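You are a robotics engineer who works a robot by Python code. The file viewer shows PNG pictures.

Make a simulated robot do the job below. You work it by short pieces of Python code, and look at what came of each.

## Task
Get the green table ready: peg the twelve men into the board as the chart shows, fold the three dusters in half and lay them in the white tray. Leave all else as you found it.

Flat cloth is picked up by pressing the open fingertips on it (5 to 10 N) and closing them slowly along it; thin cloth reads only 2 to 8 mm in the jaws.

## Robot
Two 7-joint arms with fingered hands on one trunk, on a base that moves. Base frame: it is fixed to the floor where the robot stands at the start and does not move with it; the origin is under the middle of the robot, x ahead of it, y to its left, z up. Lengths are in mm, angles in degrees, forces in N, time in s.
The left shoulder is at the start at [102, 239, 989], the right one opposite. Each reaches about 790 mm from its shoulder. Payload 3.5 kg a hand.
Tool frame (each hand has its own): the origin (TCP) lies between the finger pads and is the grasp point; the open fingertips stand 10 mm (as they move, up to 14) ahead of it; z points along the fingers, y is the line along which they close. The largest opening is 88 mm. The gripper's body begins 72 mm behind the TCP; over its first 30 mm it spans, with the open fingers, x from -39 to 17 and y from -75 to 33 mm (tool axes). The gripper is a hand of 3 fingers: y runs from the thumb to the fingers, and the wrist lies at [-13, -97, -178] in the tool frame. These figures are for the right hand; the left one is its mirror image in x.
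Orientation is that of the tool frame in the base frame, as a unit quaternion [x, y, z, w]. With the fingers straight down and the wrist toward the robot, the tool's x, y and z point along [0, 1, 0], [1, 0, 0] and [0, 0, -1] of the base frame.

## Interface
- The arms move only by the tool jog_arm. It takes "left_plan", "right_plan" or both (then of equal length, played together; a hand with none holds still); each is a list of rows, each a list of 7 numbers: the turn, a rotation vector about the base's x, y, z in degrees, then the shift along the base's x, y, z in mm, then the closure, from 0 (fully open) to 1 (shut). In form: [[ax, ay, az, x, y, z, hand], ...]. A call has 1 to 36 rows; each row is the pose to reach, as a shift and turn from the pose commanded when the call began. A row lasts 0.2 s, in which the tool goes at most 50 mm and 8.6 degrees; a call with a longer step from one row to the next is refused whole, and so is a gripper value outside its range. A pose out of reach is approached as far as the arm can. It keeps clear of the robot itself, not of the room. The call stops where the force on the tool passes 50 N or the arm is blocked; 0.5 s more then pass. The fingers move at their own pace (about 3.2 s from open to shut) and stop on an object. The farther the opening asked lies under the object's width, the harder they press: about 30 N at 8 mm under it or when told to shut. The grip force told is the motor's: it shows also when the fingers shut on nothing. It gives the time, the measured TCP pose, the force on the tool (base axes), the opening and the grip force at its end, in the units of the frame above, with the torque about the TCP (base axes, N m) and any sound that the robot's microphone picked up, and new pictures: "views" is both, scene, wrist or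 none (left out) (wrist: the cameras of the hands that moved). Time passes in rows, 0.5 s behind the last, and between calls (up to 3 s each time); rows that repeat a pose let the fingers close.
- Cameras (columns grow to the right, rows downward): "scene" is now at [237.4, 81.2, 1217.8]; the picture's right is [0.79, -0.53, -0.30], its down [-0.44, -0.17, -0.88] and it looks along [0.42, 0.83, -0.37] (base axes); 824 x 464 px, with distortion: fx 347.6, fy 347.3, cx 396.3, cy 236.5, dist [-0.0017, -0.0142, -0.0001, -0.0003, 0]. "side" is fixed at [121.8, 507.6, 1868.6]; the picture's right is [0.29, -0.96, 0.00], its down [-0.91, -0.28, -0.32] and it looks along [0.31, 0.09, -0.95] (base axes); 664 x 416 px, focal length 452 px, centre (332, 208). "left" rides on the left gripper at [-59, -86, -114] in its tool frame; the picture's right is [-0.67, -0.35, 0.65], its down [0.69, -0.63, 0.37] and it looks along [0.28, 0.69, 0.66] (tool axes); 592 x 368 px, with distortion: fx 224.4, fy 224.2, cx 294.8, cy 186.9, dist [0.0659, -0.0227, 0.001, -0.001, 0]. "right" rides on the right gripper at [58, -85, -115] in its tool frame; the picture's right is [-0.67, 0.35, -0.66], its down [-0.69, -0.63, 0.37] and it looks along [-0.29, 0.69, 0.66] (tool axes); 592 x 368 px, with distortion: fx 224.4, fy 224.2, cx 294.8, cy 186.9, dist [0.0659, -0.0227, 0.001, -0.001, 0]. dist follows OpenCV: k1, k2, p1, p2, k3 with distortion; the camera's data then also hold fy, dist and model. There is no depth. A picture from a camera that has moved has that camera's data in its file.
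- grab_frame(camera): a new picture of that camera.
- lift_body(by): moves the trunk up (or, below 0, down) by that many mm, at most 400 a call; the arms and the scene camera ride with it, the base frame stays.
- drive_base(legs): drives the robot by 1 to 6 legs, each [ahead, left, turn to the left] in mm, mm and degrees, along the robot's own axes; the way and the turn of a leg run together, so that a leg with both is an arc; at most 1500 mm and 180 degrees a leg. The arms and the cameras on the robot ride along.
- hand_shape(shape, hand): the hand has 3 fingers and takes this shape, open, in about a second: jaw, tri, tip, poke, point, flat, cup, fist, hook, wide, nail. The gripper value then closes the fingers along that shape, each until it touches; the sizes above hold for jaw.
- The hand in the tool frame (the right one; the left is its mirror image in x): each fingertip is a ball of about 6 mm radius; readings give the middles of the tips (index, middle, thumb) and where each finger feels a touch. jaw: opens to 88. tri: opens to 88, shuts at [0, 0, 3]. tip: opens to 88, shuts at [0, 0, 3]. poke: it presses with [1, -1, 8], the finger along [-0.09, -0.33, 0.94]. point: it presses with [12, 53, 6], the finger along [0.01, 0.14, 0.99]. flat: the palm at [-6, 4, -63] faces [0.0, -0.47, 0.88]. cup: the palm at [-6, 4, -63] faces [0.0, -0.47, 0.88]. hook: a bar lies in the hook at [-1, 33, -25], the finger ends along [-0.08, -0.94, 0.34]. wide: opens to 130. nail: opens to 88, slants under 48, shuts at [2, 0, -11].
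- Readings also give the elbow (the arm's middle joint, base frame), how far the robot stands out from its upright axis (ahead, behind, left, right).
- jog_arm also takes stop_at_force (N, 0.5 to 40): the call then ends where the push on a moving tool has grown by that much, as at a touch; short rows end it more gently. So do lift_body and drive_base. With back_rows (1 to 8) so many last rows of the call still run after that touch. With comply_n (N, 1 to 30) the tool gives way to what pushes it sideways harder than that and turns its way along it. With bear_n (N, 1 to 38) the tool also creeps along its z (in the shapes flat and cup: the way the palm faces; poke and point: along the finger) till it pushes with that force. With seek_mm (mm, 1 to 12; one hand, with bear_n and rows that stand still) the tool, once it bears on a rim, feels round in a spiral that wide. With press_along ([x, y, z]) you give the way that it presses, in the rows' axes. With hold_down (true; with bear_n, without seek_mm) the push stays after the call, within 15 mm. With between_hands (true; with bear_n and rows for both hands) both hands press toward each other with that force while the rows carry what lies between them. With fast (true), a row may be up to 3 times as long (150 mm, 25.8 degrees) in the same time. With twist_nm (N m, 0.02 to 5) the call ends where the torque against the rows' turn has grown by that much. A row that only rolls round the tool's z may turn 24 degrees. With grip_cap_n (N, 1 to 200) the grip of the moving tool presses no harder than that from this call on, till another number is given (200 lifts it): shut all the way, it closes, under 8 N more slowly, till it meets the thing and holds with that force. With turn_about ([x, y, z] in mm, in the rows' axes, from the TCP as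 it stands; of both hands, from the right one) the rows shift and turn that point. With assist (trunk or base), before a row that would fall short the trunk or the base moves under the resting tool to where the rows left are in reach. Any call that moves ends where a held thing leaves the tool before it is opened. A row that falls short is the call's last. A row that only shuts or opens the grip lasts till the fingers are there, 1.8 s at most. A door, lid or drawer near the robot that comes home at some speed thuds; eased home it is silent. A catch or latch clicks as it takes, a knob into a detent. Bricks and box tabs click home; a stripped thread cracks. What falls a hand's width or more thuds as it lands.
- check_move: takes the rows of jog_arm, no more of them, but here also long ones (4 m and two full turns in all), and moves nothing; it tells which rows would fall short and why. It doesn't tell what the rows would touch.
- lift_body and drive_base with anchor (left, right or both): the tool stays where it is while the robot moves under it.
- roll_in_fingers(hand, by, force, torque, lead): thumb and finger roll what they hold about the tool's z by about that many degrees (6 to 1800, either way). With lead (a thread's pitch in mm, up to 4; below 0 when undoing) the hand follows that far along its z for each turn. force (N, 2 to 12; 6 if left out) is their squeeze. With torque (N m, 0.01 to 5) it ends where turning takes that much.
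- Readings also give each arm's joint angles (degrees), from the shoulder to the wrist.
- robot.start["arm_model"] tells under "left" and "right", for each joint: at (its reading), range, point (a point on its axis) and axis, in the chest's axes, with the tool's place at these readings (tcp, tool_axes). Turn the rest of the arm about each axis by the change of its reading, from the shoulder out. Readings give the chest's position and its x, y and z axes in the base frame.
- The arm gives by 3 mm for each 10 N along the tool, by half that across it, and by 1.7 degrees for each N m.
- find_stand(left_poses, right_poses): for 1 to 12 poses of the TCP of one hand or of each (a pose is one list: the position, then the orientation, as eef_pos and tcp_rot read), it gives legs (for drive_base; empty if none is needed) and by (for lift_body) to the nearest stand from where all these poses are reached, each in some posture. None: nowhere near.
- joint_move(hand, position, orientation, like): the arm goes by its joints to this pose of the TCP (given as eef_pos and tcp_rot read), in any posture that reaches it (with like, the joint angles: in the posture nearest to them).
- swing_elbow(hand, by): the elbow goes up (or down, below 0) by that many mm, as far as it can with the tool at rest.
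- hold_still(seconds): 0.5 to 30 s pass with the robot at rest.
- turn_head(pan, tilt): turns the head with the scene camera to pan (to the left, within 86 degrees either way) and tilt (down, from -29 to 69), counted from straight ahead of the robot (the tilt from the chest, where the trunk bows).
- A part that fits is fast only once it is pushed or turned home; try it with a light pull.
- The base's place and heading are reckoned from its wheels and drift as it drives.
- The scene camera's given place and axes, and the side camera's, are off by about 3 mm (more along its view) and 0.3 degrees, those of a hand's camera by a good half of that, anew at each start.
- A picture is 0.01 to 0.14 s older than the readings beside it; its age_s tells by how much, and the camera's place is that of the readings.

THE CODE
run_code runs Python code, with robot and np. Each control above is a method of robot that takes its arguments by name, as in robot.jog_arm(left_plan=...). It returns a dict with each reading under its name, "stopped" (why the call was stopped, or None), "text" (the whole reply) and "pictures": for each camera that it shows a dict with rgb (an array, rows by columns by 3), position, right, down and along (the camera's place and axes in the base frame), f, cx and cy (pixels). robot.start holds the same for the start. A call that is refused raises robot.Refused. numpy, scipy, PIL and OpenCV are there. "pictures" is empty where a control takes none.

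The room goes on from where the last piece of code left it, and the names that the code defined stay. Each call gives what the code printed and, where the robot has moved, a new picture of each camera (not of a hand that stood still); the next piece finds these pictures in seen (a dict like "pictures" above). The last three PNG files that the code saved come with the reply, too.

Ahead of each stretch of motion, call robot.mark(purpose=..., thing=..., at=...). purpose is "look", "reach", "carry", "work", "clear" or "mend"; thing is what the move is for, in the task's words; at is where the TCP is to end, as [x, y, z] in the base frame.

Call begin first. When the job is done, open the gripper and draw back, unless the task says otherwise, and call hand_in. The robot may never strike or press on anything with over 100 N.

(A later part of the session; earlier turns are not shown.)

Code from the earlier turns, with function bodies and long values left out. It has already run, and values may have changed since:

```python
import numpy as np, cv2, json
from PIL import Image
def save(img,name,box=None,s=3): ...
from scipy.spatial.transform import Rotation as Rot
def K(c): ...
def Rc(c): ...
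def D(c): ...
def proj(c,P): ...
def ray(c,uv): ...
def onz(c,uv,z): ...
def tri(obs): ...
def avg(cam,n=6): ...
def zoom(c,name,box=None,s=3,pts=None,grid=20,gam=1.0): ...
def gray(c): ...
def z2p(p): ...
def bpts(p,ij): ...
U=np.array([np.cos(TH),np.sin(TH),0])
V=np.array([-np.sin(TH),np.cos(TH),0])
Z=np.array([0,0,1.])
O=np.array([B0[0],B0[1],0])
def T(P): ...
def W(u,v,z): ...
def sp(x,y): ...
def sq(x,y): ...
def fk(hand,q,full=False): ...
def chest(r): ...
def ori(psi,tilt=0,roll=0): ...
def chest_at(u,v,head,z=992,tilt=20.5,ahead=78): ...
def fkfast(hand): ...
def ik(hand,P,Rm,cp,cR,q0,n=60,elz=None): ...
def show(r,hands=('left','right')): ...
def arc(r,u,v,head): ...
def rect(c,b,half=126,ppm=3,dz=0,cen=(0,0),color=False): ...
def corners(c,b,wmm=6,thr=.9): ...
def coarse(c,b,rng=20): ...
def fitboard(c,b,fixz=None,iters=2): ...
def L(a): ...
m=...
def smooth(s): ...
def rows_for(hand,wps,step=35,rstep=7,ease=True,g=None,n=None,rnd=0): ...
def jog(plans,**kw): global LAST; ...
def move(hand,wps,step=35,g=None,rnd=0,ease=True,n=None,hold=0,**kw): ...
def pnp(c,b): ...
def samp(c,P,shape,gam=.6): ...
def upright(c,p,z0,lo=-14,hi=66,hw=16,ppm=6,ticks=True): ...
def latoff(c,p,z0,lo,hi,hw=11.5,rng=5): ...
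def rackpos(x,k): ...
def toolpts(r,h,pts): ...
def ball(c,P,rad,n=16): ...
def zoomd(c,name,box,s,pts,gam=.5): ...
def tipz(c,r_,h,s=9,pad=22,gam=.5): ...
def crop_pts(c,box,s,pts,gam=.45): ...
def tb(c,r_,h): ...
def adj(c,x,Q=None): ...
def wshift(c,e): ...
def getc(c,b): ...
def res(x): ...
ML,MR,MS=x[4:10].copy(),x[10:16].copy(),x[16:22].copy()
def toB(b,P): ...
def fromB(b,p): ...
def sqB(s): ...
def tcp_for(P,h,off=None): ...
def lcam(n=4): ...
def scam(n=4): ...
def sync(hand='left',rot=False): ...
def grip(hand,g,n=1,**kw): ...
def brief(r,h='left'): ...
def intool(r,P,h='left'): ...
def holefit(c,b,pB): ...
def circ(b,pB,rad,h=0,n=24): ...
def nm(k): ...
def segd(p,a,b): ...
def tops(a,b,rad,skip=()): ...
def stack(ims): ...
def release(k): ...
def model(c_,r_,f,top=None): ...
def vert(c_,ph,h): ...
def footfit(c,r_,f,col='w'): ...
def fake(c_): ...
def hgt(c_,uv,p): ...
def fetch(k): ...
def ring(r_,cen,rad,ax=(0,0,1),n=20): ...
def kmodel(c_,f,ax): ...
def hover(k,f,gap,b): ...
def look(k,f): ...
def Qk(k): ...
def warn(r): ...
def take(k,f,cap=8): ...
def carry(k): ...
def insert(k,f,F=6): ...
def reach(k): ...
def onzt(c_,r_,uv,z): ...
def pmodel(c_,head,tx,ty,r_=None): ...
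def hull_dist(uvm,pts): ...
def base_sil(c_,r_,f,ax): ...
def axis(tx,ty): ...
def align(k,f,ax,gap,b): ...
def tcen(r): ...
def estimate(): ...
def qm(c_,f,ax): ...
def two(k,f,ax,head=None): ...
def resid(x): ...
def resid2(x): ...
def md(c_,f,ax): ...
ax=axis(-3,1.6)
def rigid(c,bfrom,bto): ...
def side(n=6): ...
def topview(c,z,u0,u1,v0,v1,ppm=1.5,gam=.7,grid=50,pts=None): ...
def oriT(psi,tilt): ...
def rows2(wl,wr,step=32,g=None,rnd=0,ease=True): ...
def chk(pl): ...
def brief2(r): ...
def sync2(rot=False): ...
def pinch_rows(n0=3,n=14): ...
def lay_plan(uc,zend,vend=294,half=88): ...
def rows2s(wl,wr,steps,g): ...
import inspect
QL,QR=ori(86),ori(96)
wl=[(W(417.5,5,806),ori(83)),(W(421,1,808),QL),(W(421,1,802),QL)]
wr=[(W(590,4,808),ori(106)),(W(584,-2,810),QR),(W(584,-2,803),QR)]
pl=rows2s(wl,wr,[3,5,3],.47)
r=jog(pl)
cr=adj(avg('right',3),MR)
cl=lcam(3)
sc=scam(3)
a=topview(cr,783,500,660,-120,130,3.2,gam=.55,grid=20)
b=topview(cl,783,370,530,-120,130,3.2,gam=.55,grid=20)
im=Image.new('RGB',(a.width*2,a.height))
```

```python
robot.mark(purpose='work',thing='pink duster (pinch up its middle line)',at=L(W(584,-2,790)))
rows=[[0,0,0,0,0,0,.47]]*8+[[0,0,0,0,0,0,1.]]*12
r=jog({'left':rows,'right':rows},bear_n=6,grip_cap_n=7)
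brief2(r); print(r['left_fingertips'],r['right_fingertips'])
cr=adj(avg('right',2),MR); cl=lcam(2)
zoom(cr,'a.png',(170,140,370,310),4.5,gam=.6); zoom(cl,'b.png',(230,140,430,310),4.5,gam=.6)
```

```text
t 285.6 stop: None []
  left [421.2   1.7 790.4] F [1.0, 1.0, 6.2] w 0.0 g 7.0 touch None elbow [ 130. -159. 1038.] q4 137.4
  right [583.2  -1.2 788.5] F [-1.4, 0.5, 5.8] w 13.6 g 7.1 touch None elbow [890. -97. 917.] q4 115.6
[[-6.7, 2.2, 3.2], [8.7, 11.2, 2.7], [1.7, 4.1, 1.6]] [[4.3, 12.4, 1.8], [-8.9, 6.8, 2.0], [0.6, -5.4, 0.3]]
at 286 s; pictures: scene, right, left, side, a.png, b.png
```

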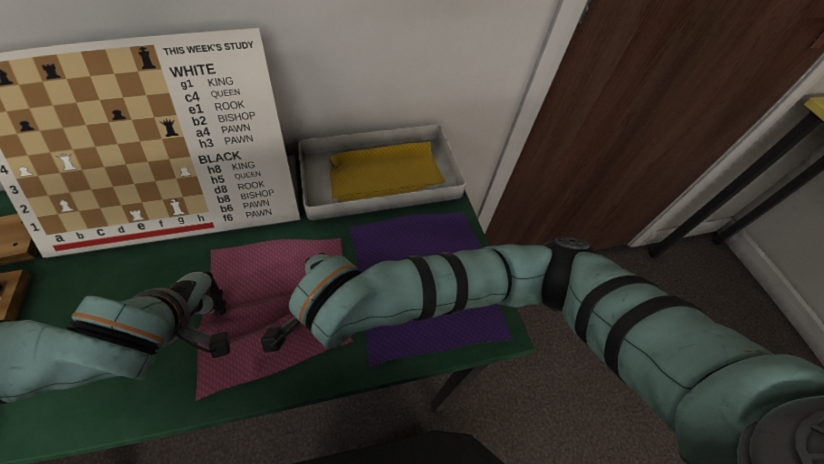

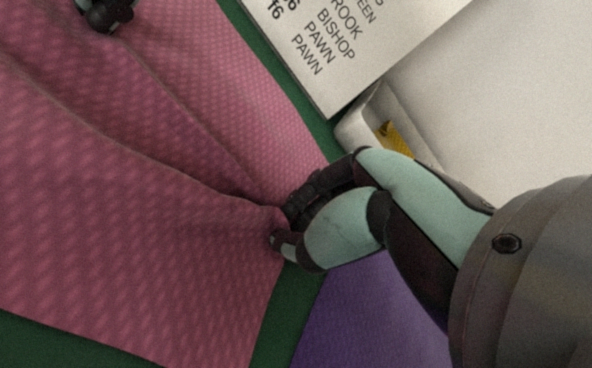

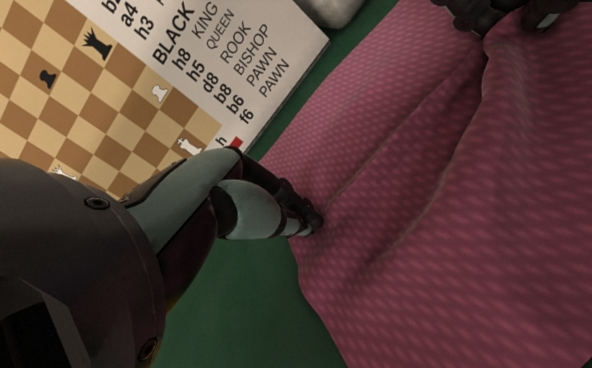

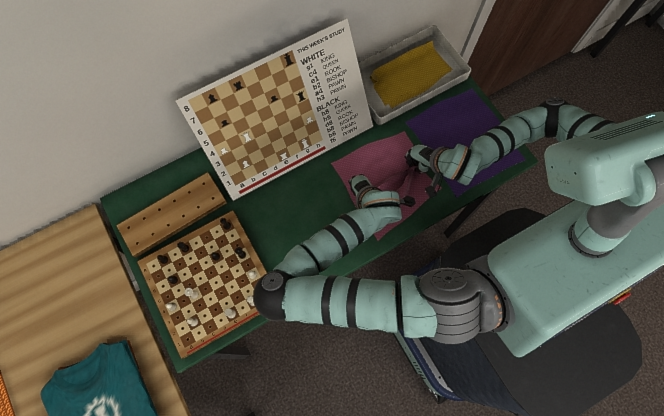

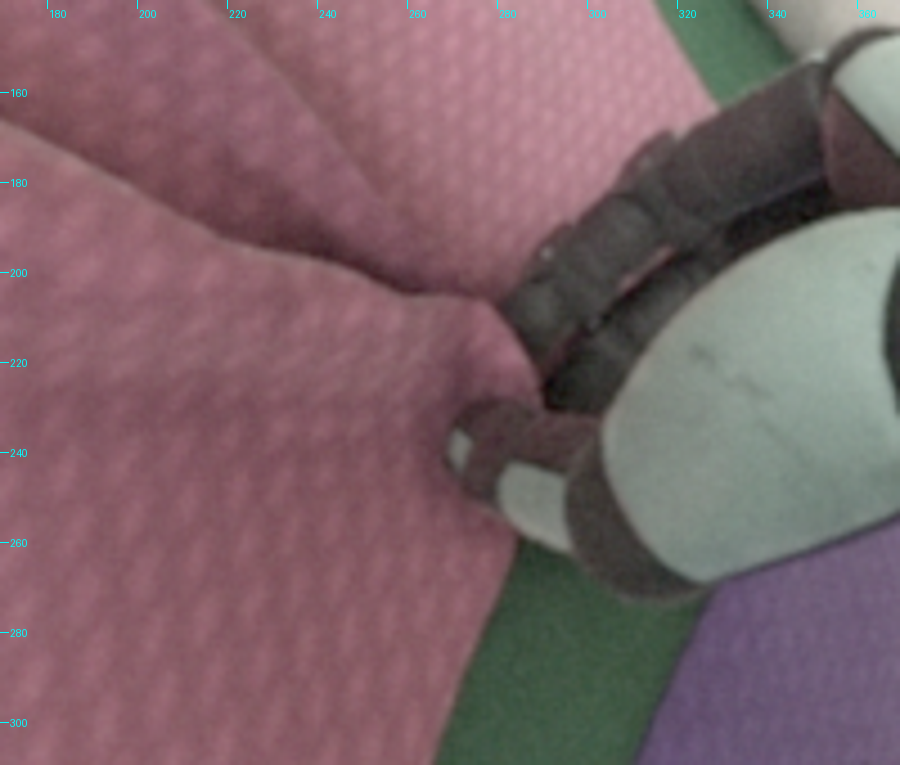

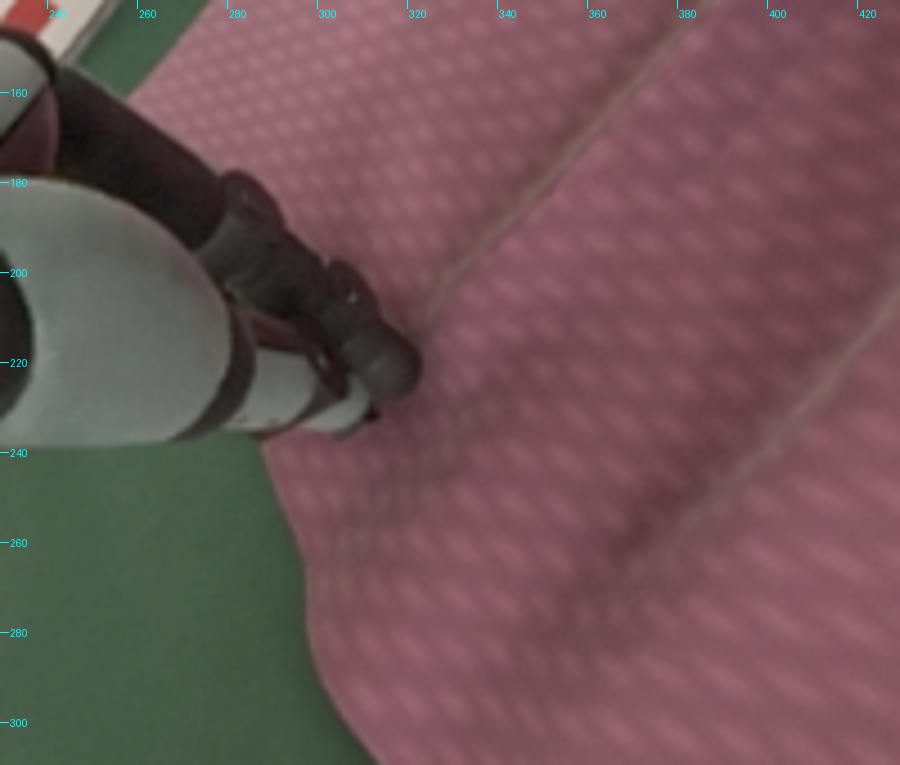

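```python
cr=adj(avg('right',5),MR); cl=lcam(5); sc=scam(5); sd=side(6)
a=topview(cr,783,380,640,-130,130,3.5,gam=.55,grid=20); a.save('a.png'); b=topview(cl,783,380,640,-130,130,3.5,gam=.55,grid=20); b.save('b.png')
topview(sc,782,350,680,-170,170,2.8).save('c.png')
```

```text
at 286 s; pictures: a.png, b.png, c.png
```

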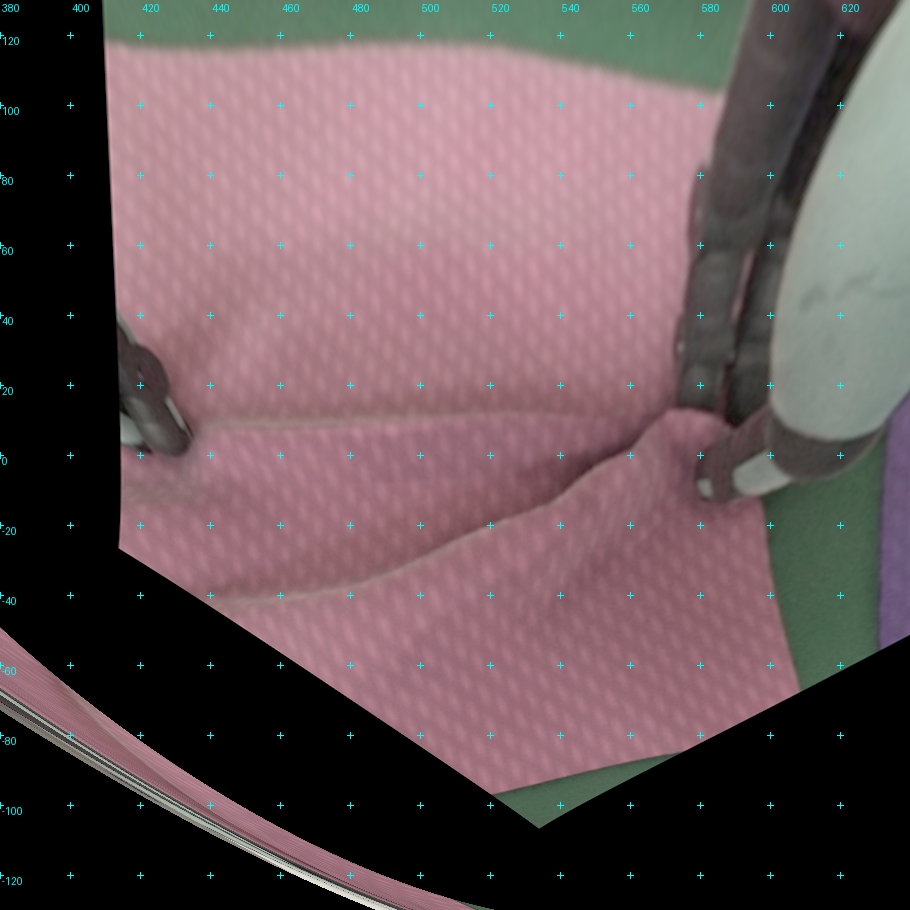

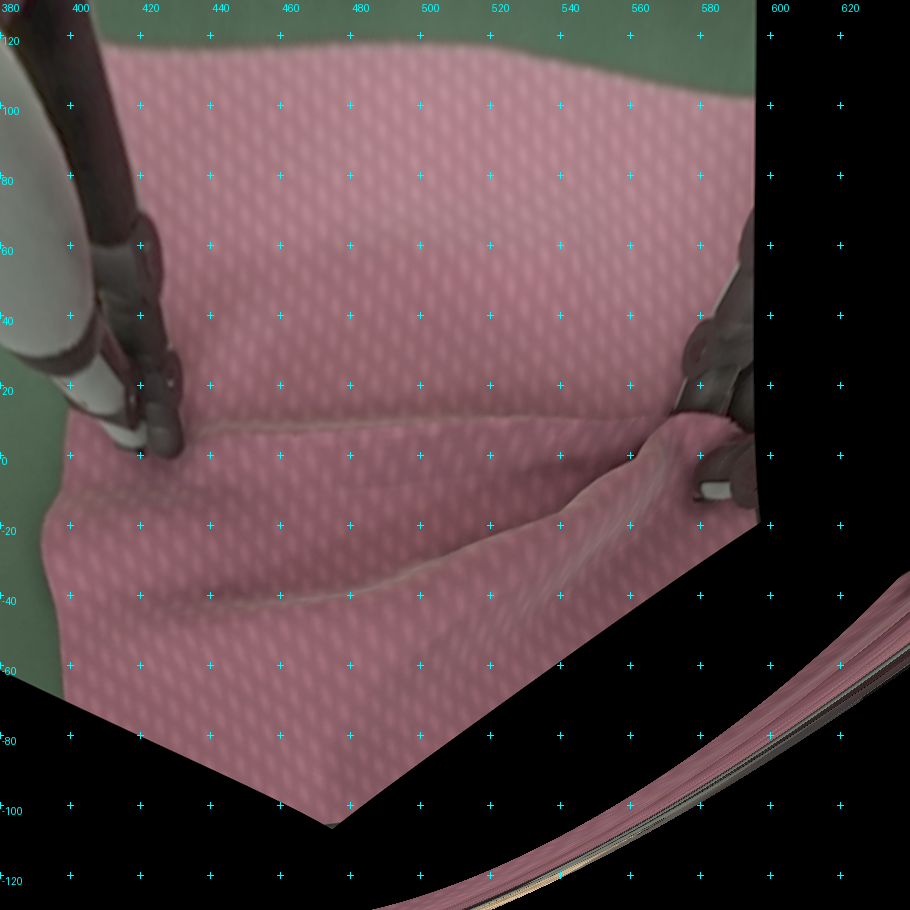

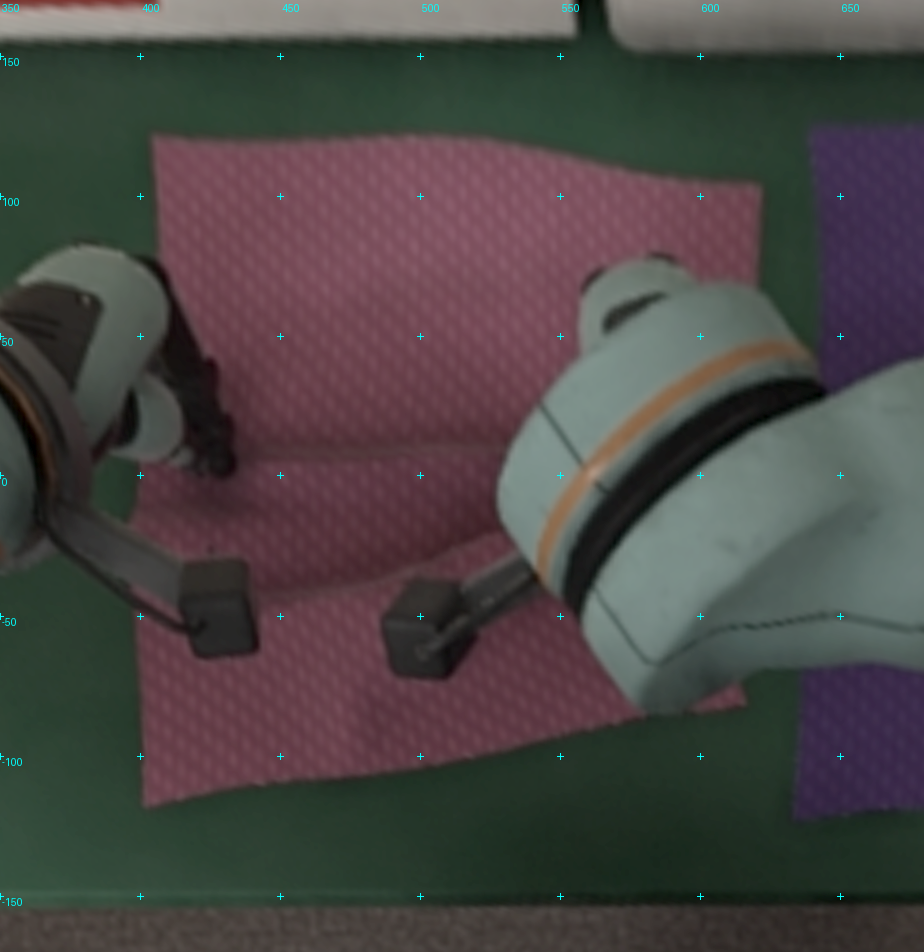

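```python
sync('left')
robot.mark(purpose='mend',thing='pink duster (left hand grips anew)',at=L(W(428,4,790)))
QLt=oriT(86,1.5)
rows=rows_for('left',[(W(422,2,801),ori(86)),(W(428,4,803),QLt),(W(428,4,796),QLt)],g=.47,n=9)
print(np.round(rows,1))
r=jog({'left':rows}); brief2(r)
robot.mark(purpose='work',thing='pink duster (pinch up its middle line)',at=L(W(428,4,790)))
rows=[[0,0,0,0,0,0,.47]]*7+[[0,0,0,0,0,0,float(g)] for g in np.linspace(.47,1,16)[1:]]+[[0,0,0,0,0,0,1.]]
r=jog({'left':rows},bear_n=8.5,grip_cap_n=12); brief2(r); print(r['left_fingertips'],r['right_fingertips'])
if r['stopped']:
    r=jog({'left':[[0,0,0,0,0,0,1.]]*5},bear_n=8,grip_cap_n=7.5); brief2(r); print(r['left_fingertips'],r['right_fingertips'])
cr=adj(avg('right',2),MR); cl=lcam(2)
zoom(cr,'a.png',(170,140,370,310),4.5,gam=.6); zoom(cl,'b.png',(230,140,430,310),4.5,gam=.6)
topview(scam(3),782,350,680,-170,170,2.8).save('c.png')
```

```text
[[ 0.   0.   0.   0.1 -0.   1.6  0.5]
 [ 0.   0.   0.   0.3 -0.1  4.1  0.5]
 [ 0.   0.1  0.   0.5 -0.2  7.2  0.5]
 [ 0.1  0.1  0.   0.8 -0.4 10.6  0.5]
 [ 0.6 -0.4  0.   3.6 -1.6 11.6  0.5]
 [ 1.1 -0.9  0.   6.3 -2.8 12.5  0.5]
 [ 1.1 -0.9  0.   6.5 -2.9  9.7  0.5]
 [ 1.1 -0.9  0.   6.5 -2.9  7.2  0.5]
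 [ 1.1 -0.9  0.   6.5 -2.9  5.6  0.5]]
t 287.8 stop: None []
  left [428.2   3.1 795.2] F [1.3, -0.8, 0.5] w 45.9 g 0.1 touch None elbow [ 135. -155. 1034.] q4 138.1
  right [583.2  -1.1 788.5] F [-1.3, 0.4, 5.8] w 13.6 g 7.0 touch None elbow [890. -97. 917.] q4 115.7
t 290.5 stop: stopped in row 10 (left hand): the held thing left the tool; the commanded pose is now the measured one []
  left [428.3   3.6 791.1] F [1.2, -0.6, 2.9] w 33.7 g 0.0 touch None elbow [ 135. -155. 1031.] q4 137.5
  right [583.3  -0.4 788.6] F [-2.1, 0.4, 1.2] w 13.3 g 6.8 touch None elbow [890. -97. 917.] q4 115.7
[[-4.7, 24.0, 3.9], [8.8, 23.8, 2.9], [0.2, -23.0, 2.6]] [[4.3, 12.4, 1.8], [-8.9, 6.8, 2.0], [0.6, -5.4, 0.3]]
t 293.6 stop: None []
  left [428.5   1.7 790.2] F [-0.8, -4.0, 8.9] w 0.0 g 7.1 touch None elbow [ 135. -155. 1031.] q4 137.3
  right [583.5  -1.  789.4] F [-2.2, 0.8, 2.4] w 7.1 g 6.6 touch None elbow [890. -97. 917.] q4 115.5
[[-3.8, -4.7, 1.3], [8.6, -2.5, 2.7], [0.4, -12.2, 1.8]] [[5.6, 11.2, 2.6], [-9.4, 5.7, 2.7], [0.7, -4.4, 0.9]]
at 294 s; pictures: scene, right, left, side, a.png, b.png, c.png
```

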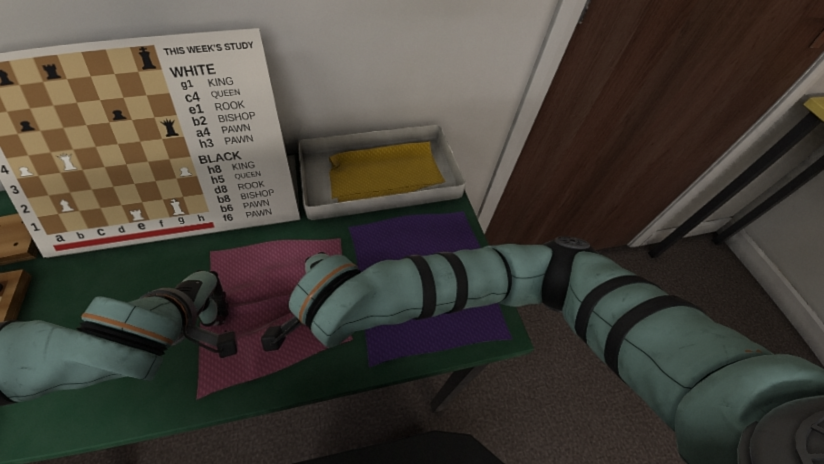

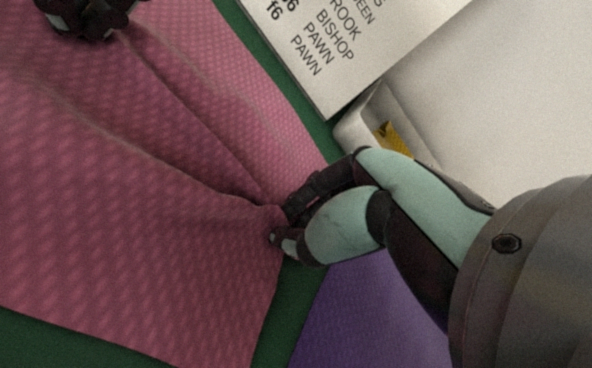

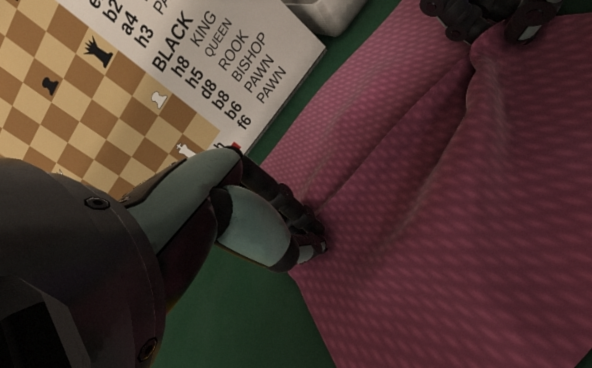

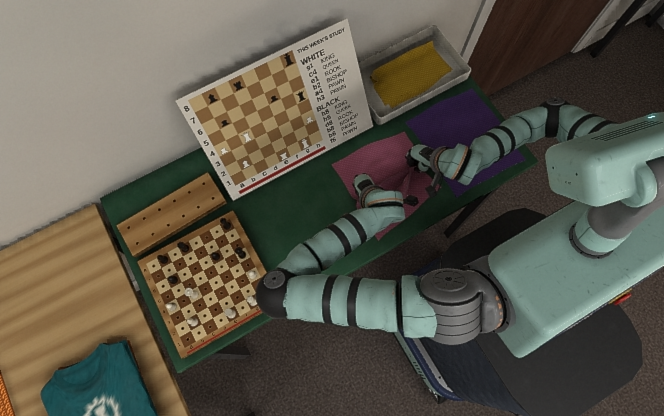

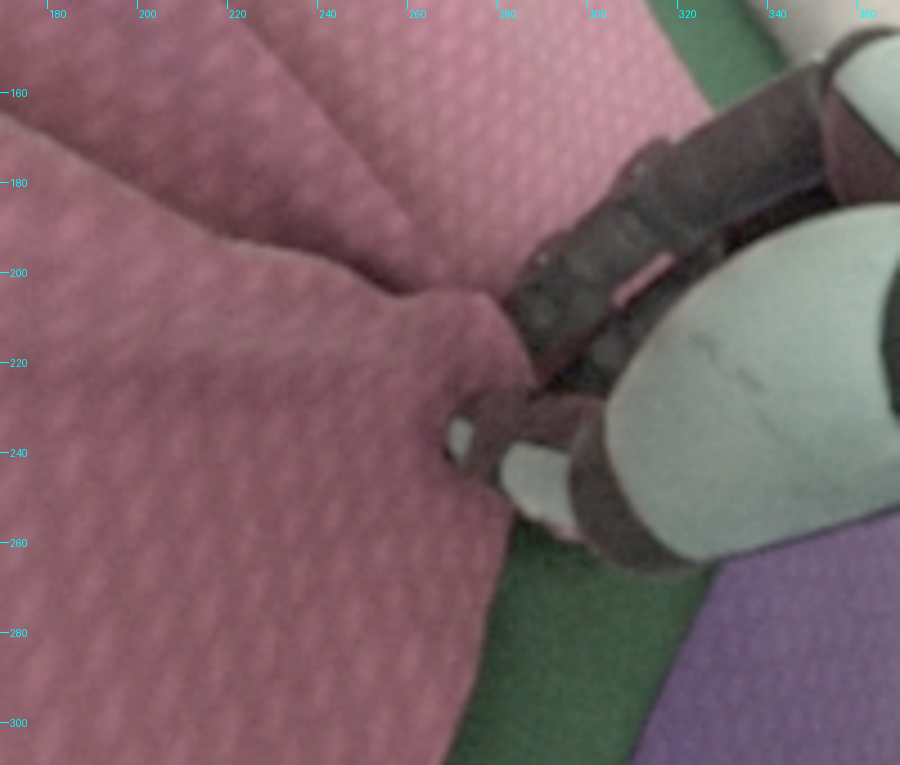

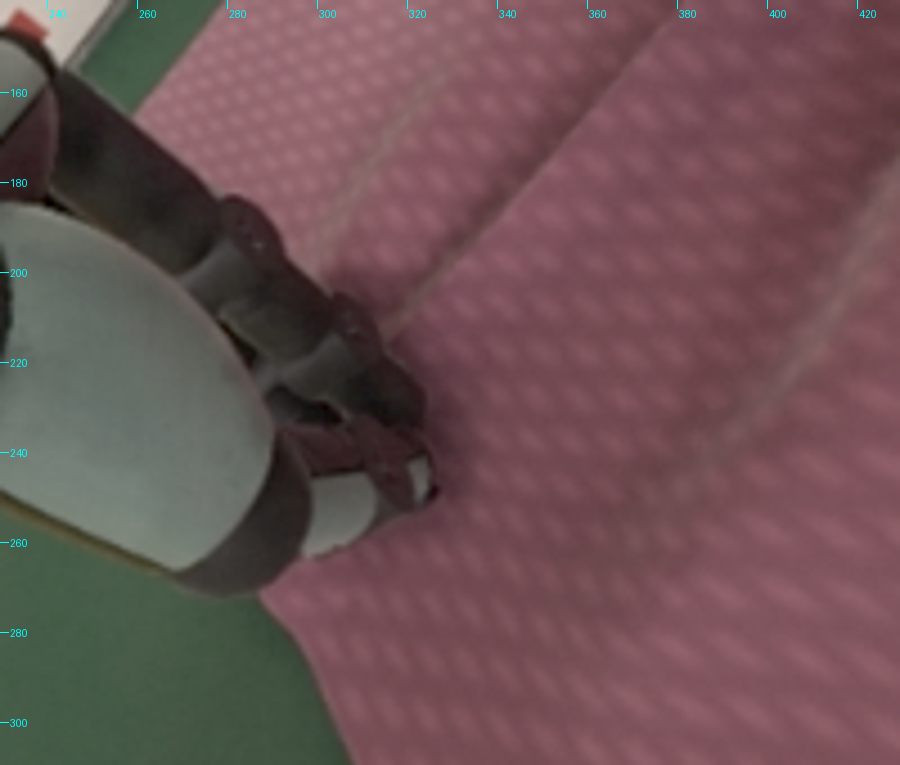

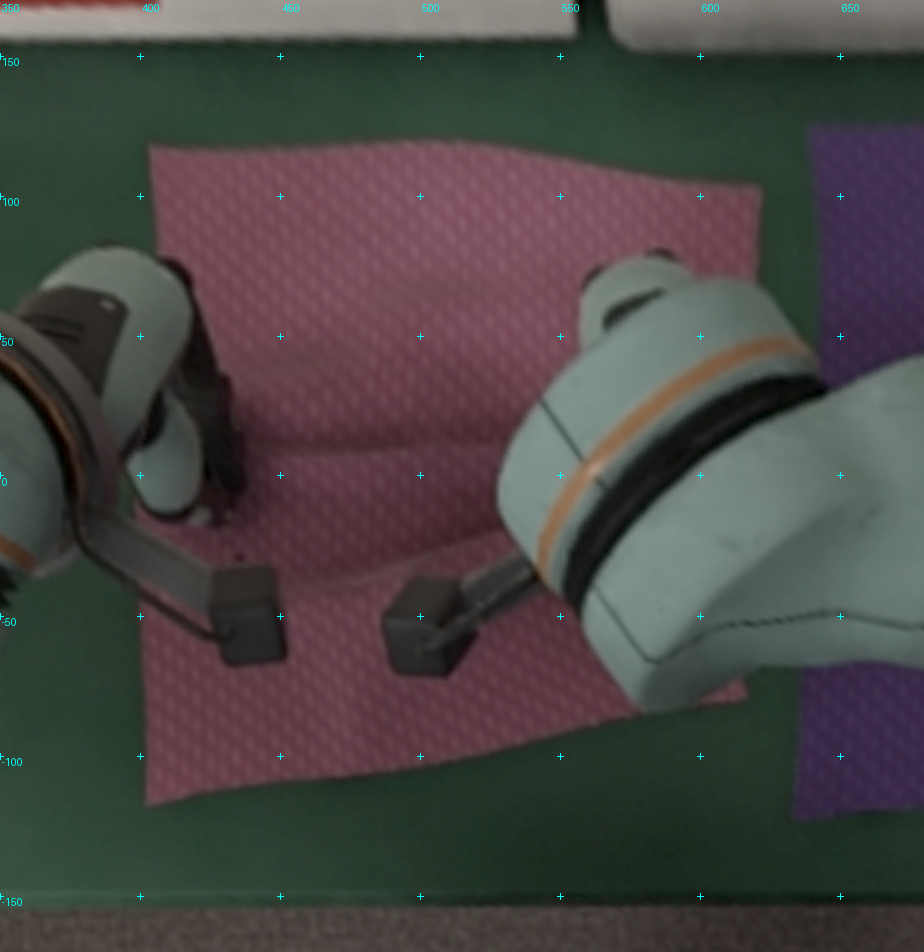

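```python
sync('left')
robot.mark(purpose='mend',thing='pink duster (left hand grips anew, opened wider)',at=L(W(428,-2,790)))
QLt=oriT(88,1)
rows=rows_for('left',[(W(428,1,806),QLt),(W(427,-2,808),QLt)],g=.08,n=6)
last=np.array(rows[-1])
rows+= [L(last+np.r_[0,0,0,0,0,-dz,0]) for dz in (0,.5,1,2,3,4.5,6,8,10,11.5)]
r=jog({'left':rows}); brief2(r); print(r['left_fingertips'])
cl=lcam(3); topview(cl,783,380,560,-120,130,3.5,gam=.55,grid=20,pts=T(np.array(r['left_eef_pos'])+Rot.from_quat(r['left_tcp_rot']).apply(r['left_fingertips']))).save('b.png')
```

```text
t 297.1 stop: None []
  left [426.   -0.4 793.4] F [0.8, -0.9, 1.8] w 79.6 g 0.0 touch None elbow [ 135. -157. 1029.] q4 138.6
  right [583.3  -0.4 789.3] F [-1.7, -0.5, 2.7] w 7.1 g 7.0 touch None elbow [890. -97. 917.] q4 115.7
[[-5.0, 45.9, 3.6], [8.3, 45.9, 2.6], [-0.1, -46.7, 1.4]]
at 297 s; pictures: scene, left, side, b.png
```

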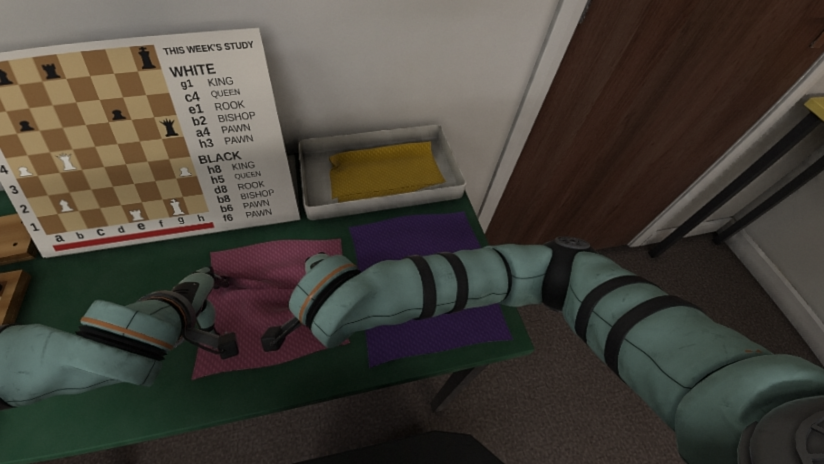

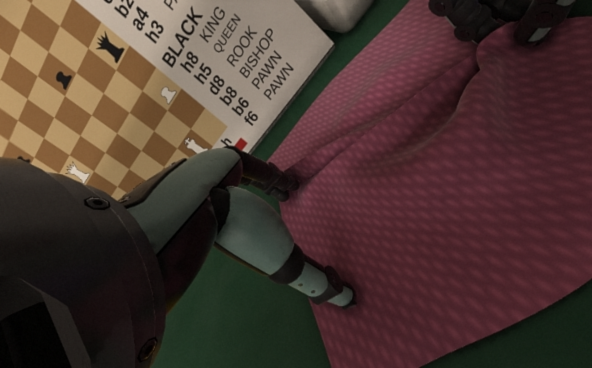

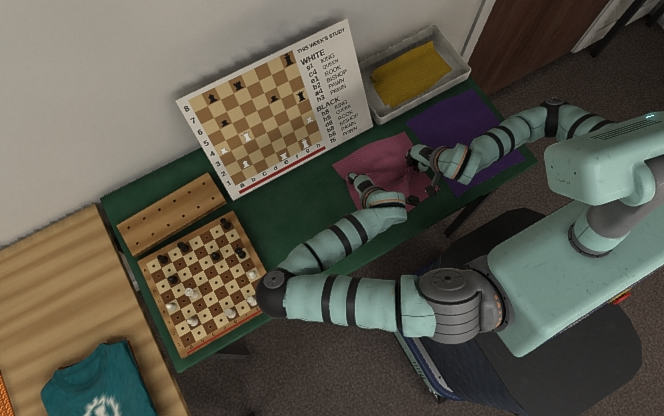

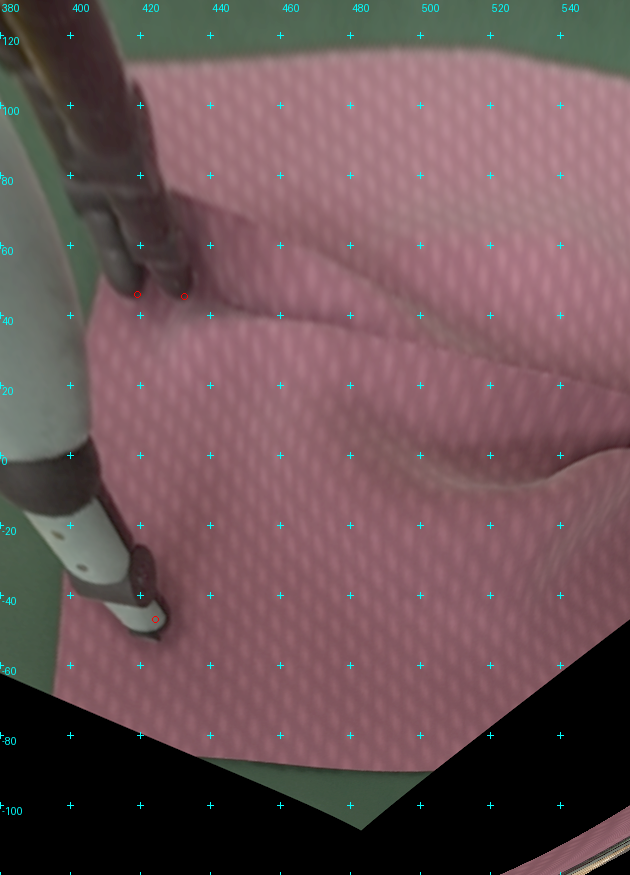

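```python
cl=lcam(8); cr=adj(avg('right',5),MR); sc=scam(6)
zoom(cl,'a.png',(240,130,360,230),8,gam=.5)
zoom(sc,'b.png',(170,230,370,400),5,gam=.6)
topview(sc,782,350,680,-170,170,2.8).save('c.png')
```

```text
at 297 s; pictures: a.png, b.png, c.png
```

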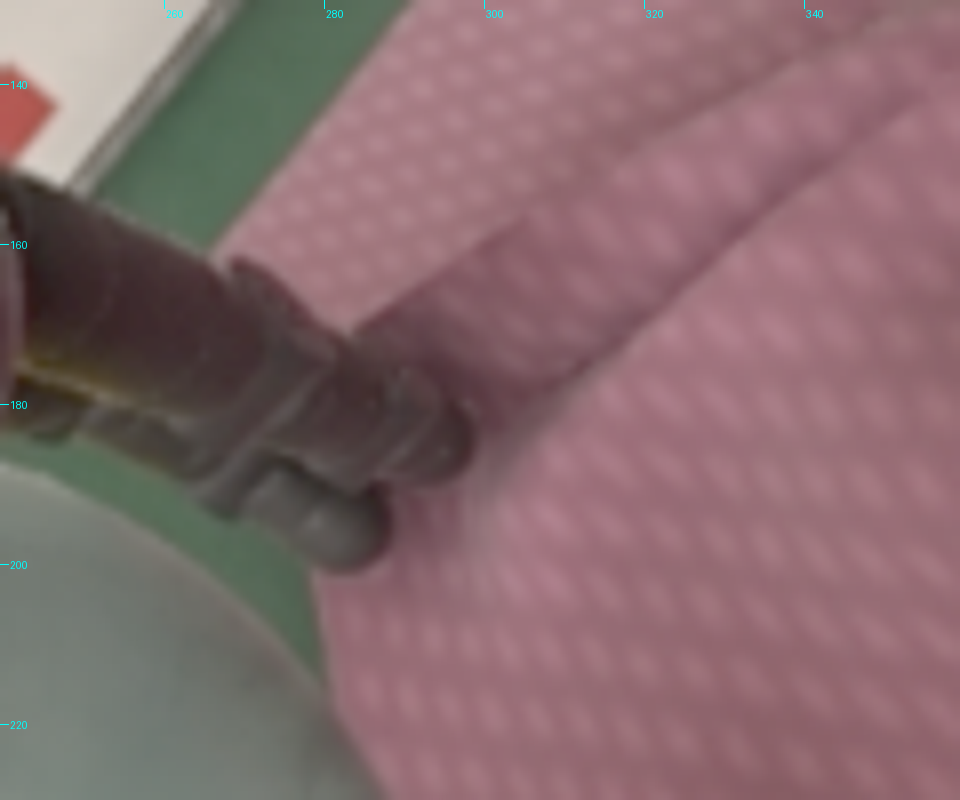

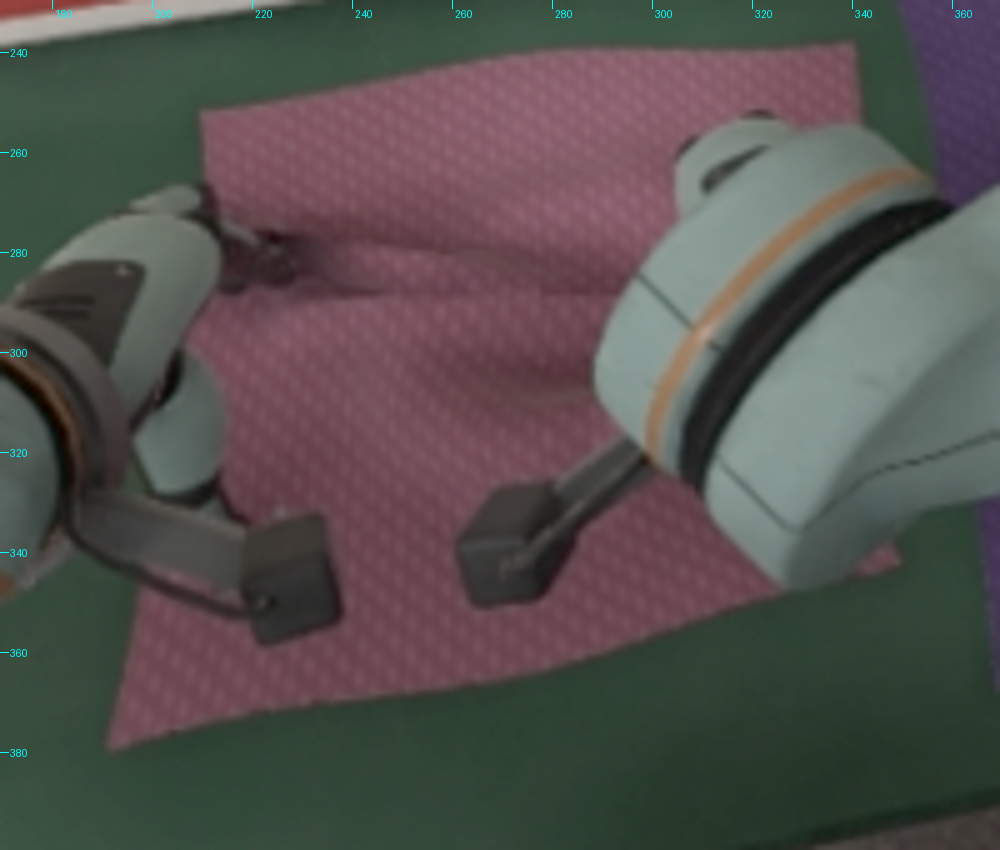

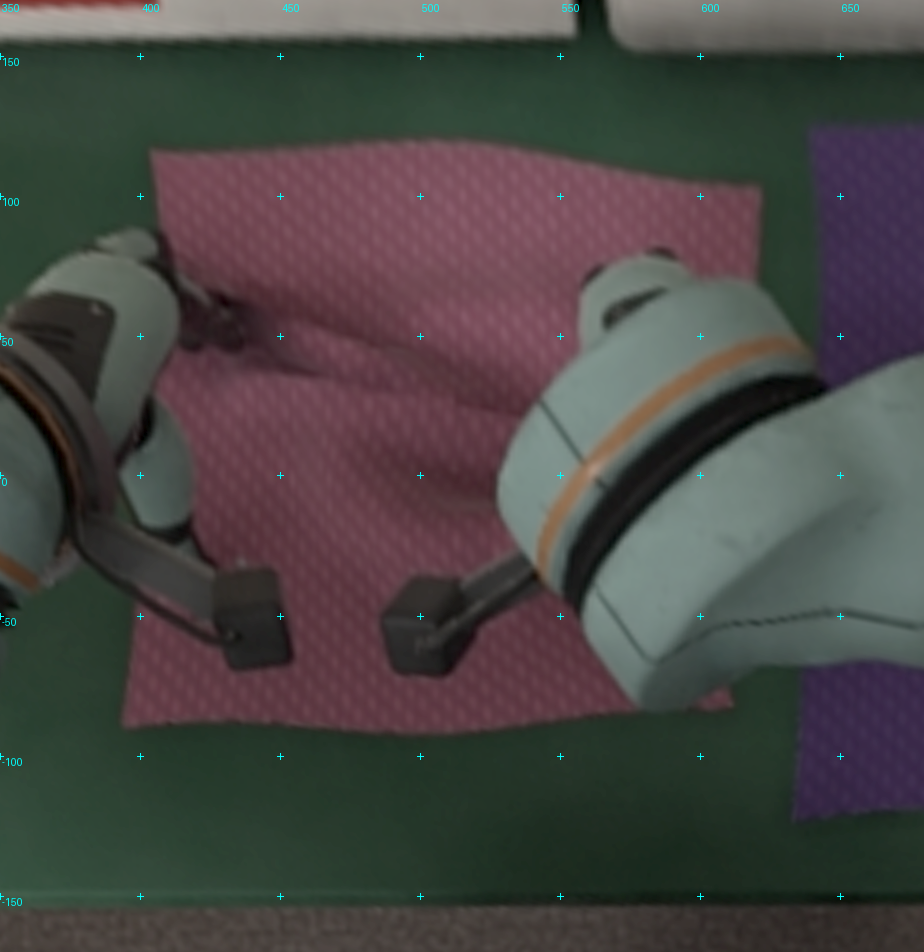

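```python
sync('left')
robot.mark(purpose='mend',thing='pink duster (free the left fingertip, flatten the fold)',at=L(W(426,-22,816)))
rows=rows_for('left',[(W(426,-4,808),oriT(88,0)),(W(426,-22,816),oriT(88,0))],g=.08,n=6)
r=jog({'left':rows}); brief2(r); print(r['left_fingertips'])
cl=lcam(4); sc=scam(4); cr=adj(avg('right',4),MR)
zoom(cl,'a.png',(220,110,420,330),4.5,gam=.5)
zoom(sc,'b.png',(170,230,370,400),5,gam=.6)
zoom(cr,'c.png',(0,0,320,260),3,gam=.6)
```

```text
t 298.9 stop: None []
  left [426.7 -22.1 816. ] F [2.6, -1.0, 0.7] w 79.6 g 0.1 touch None elbow [ 130. -175. 1008.] q4 144.1
  right [583.3  -0.4 789.2] F [-2.1, -0.6, 3.0] w 7.1 g 6.7 touch None elbow [890. -97. 918.] q4 115.6
[[-5.0, 45.9, 3.6], [8.3, 45.9, 2.6], [-0.1, -46.7, 1.4]]
at 299 s; pictures: scene, left, side, a.png, b.png, c.png
```

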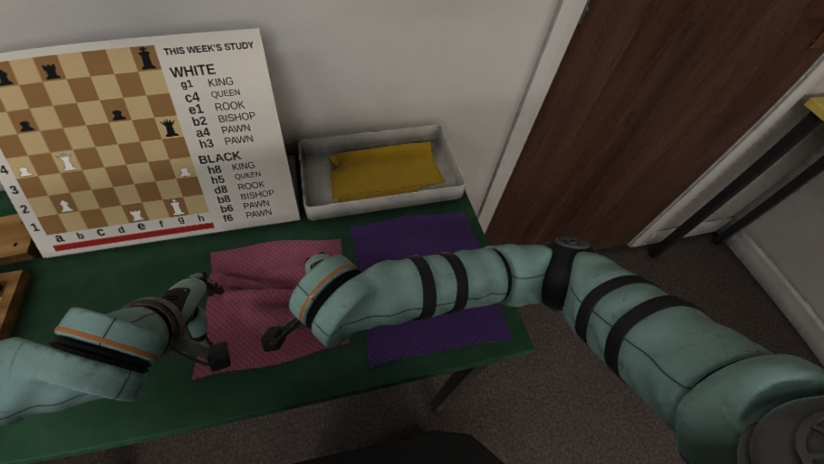

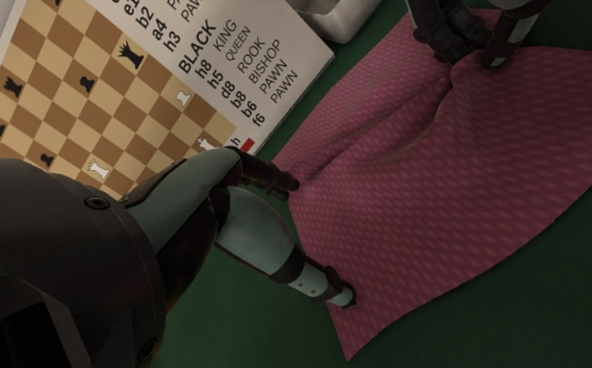

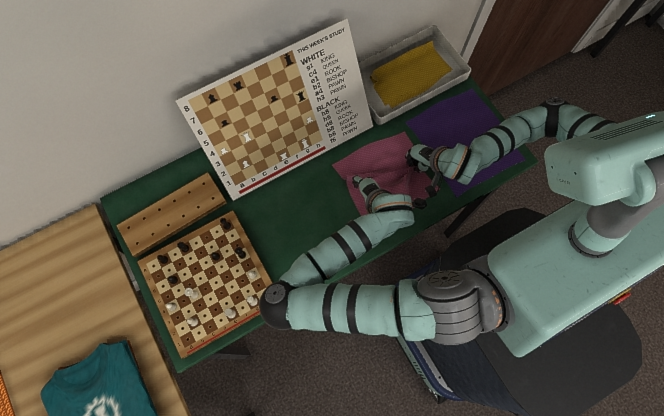

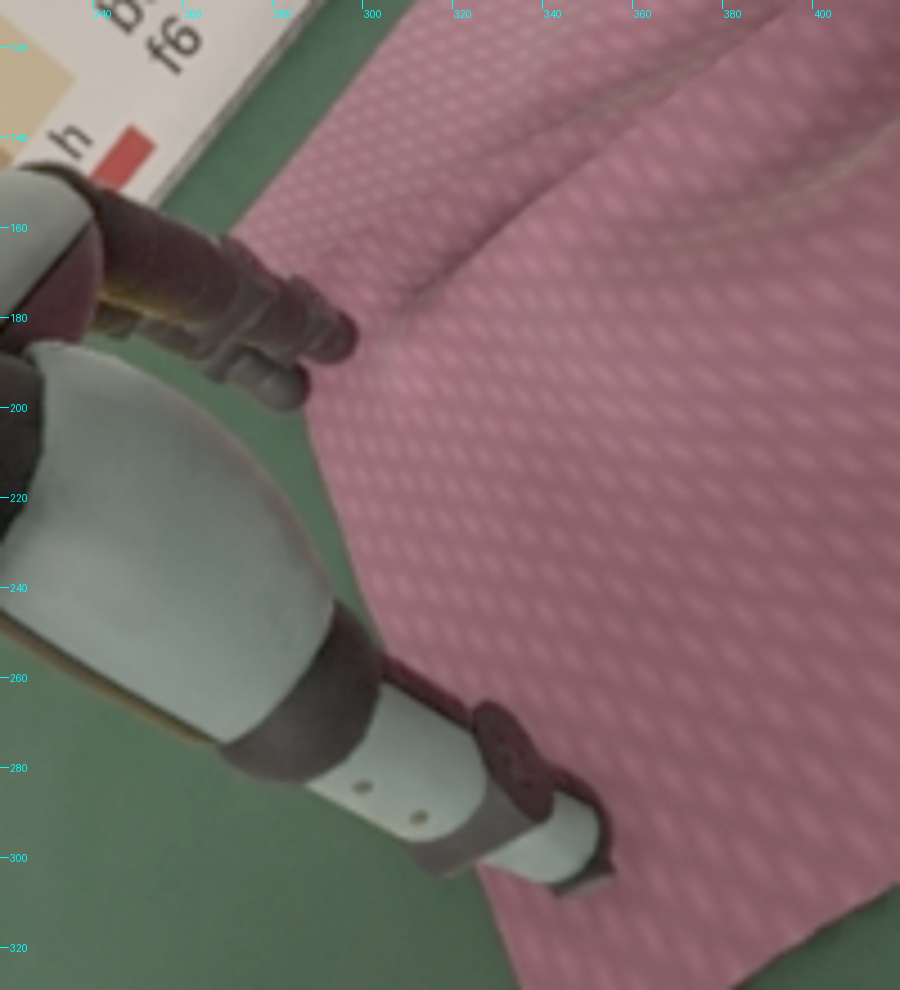

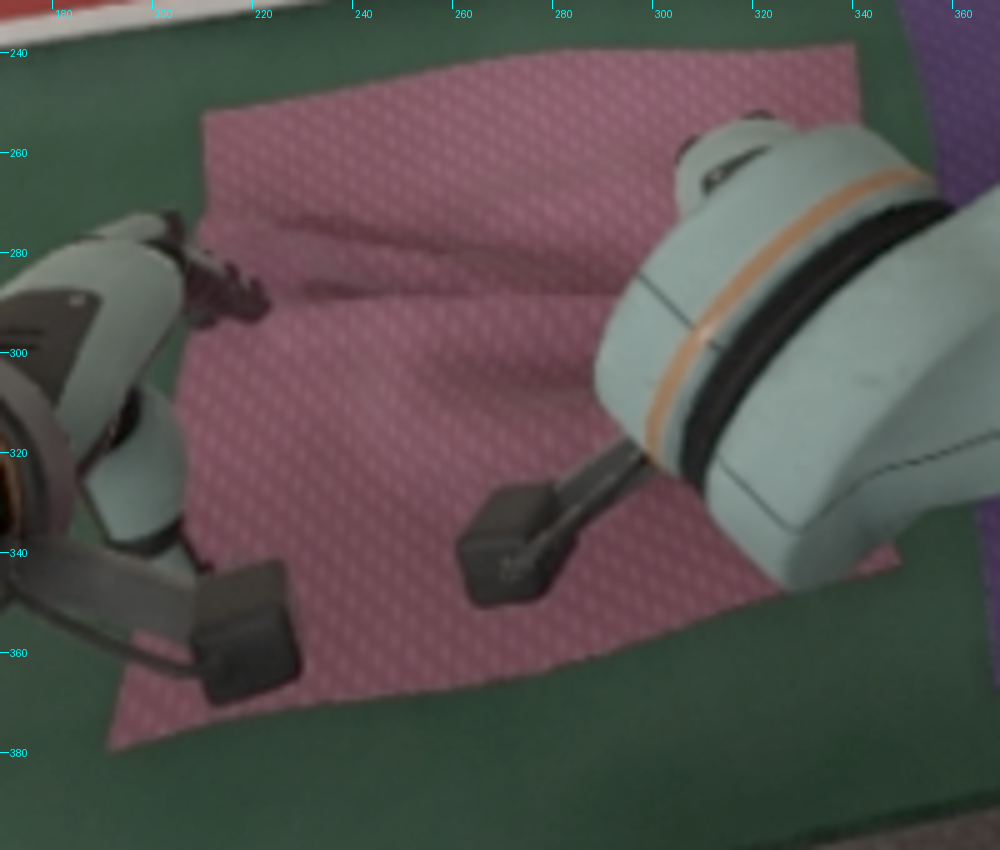

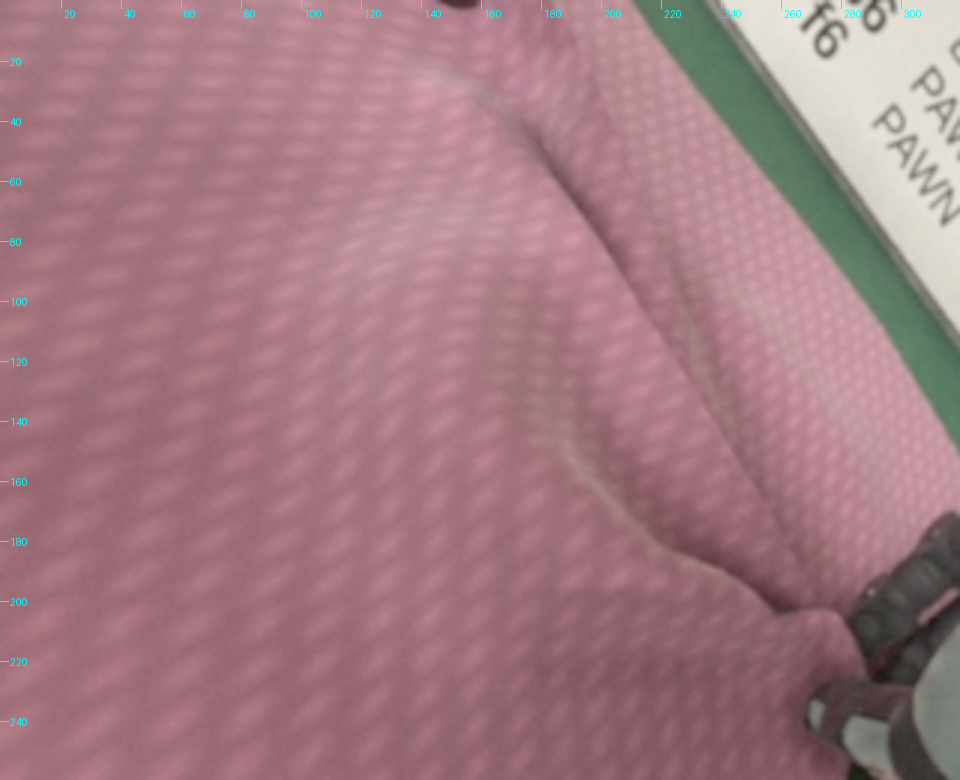

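```python
cl=lcam(10); cr=adj(avg('right',10),MR); sc=scam(10)
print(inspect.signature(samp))
from scipy.ndimage import gaussian_filter as gf
ppm=2; us=np.arange(395,600,1/ppm); vs=np.arange(130,-100,-1/ppm); A,B=np.meshgrid(us,vs)
def gimg(c,z):
    P=O+A.reshape(-1,1)*U+B.reshape(-1,1)*V+np.reshape(z*np.ones(A.shape),(-1,1))*Z
    return samp(c,P,A.shape,1.).astype(float)
def nrm(im):
    g=im[...,0]+im[...,1]*.7+im[...,2]*.5; ok=(im[...,0]>1.25*im[...,1])&(g>30)
    h=gf(g,.8)-gf(g,5); return h/np.sqrt(gf(h*h,7)+.05)*ok
zs=np.arange(778,812,.75); C=[]
for z in zs:
    a,b,c=nrm(gimg(cl,z)),nrm(gimg(cr,z)),nrm(gimg(sc,z))
    C.append(gf(a*b+.5*a*c+.5*b*c,(4,9)))
C=np.array(C); H=zs[C.argmax(0)]; Q=C.max(0)
import matplotlib; matplotlib.use('Agg'); import matplotlib.pyplot as plt
fig,ax=plt.subplots(1,2,figsize=(14,7.5)); m=ax[0].imshow(np.where(Q>.25,H,np.nan),extent=[395,600,-100,130],cmap='turbo'); plt.colorbar(m,ax=ax[0])
j=np.argmin(abs(us-432)); ax[1].imshow(C[:,:,j][::-1,::-1],extent=[-100,130,778,812],aspect=3); plt.tight_layout(); plt.savefig('a.png',dpi=80)
topview(cl,783,380,600,-110,130,4,gam=.55,grid=20).save('b.png')
```

```text
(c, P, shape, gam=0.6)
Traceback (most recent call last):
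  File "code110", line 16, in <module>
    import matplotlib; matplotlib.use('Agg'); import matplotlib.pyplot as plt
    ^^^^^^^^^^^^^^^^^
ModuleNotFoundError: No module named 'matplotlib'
at 299 s; pictures: none, as the robot has not moved
```

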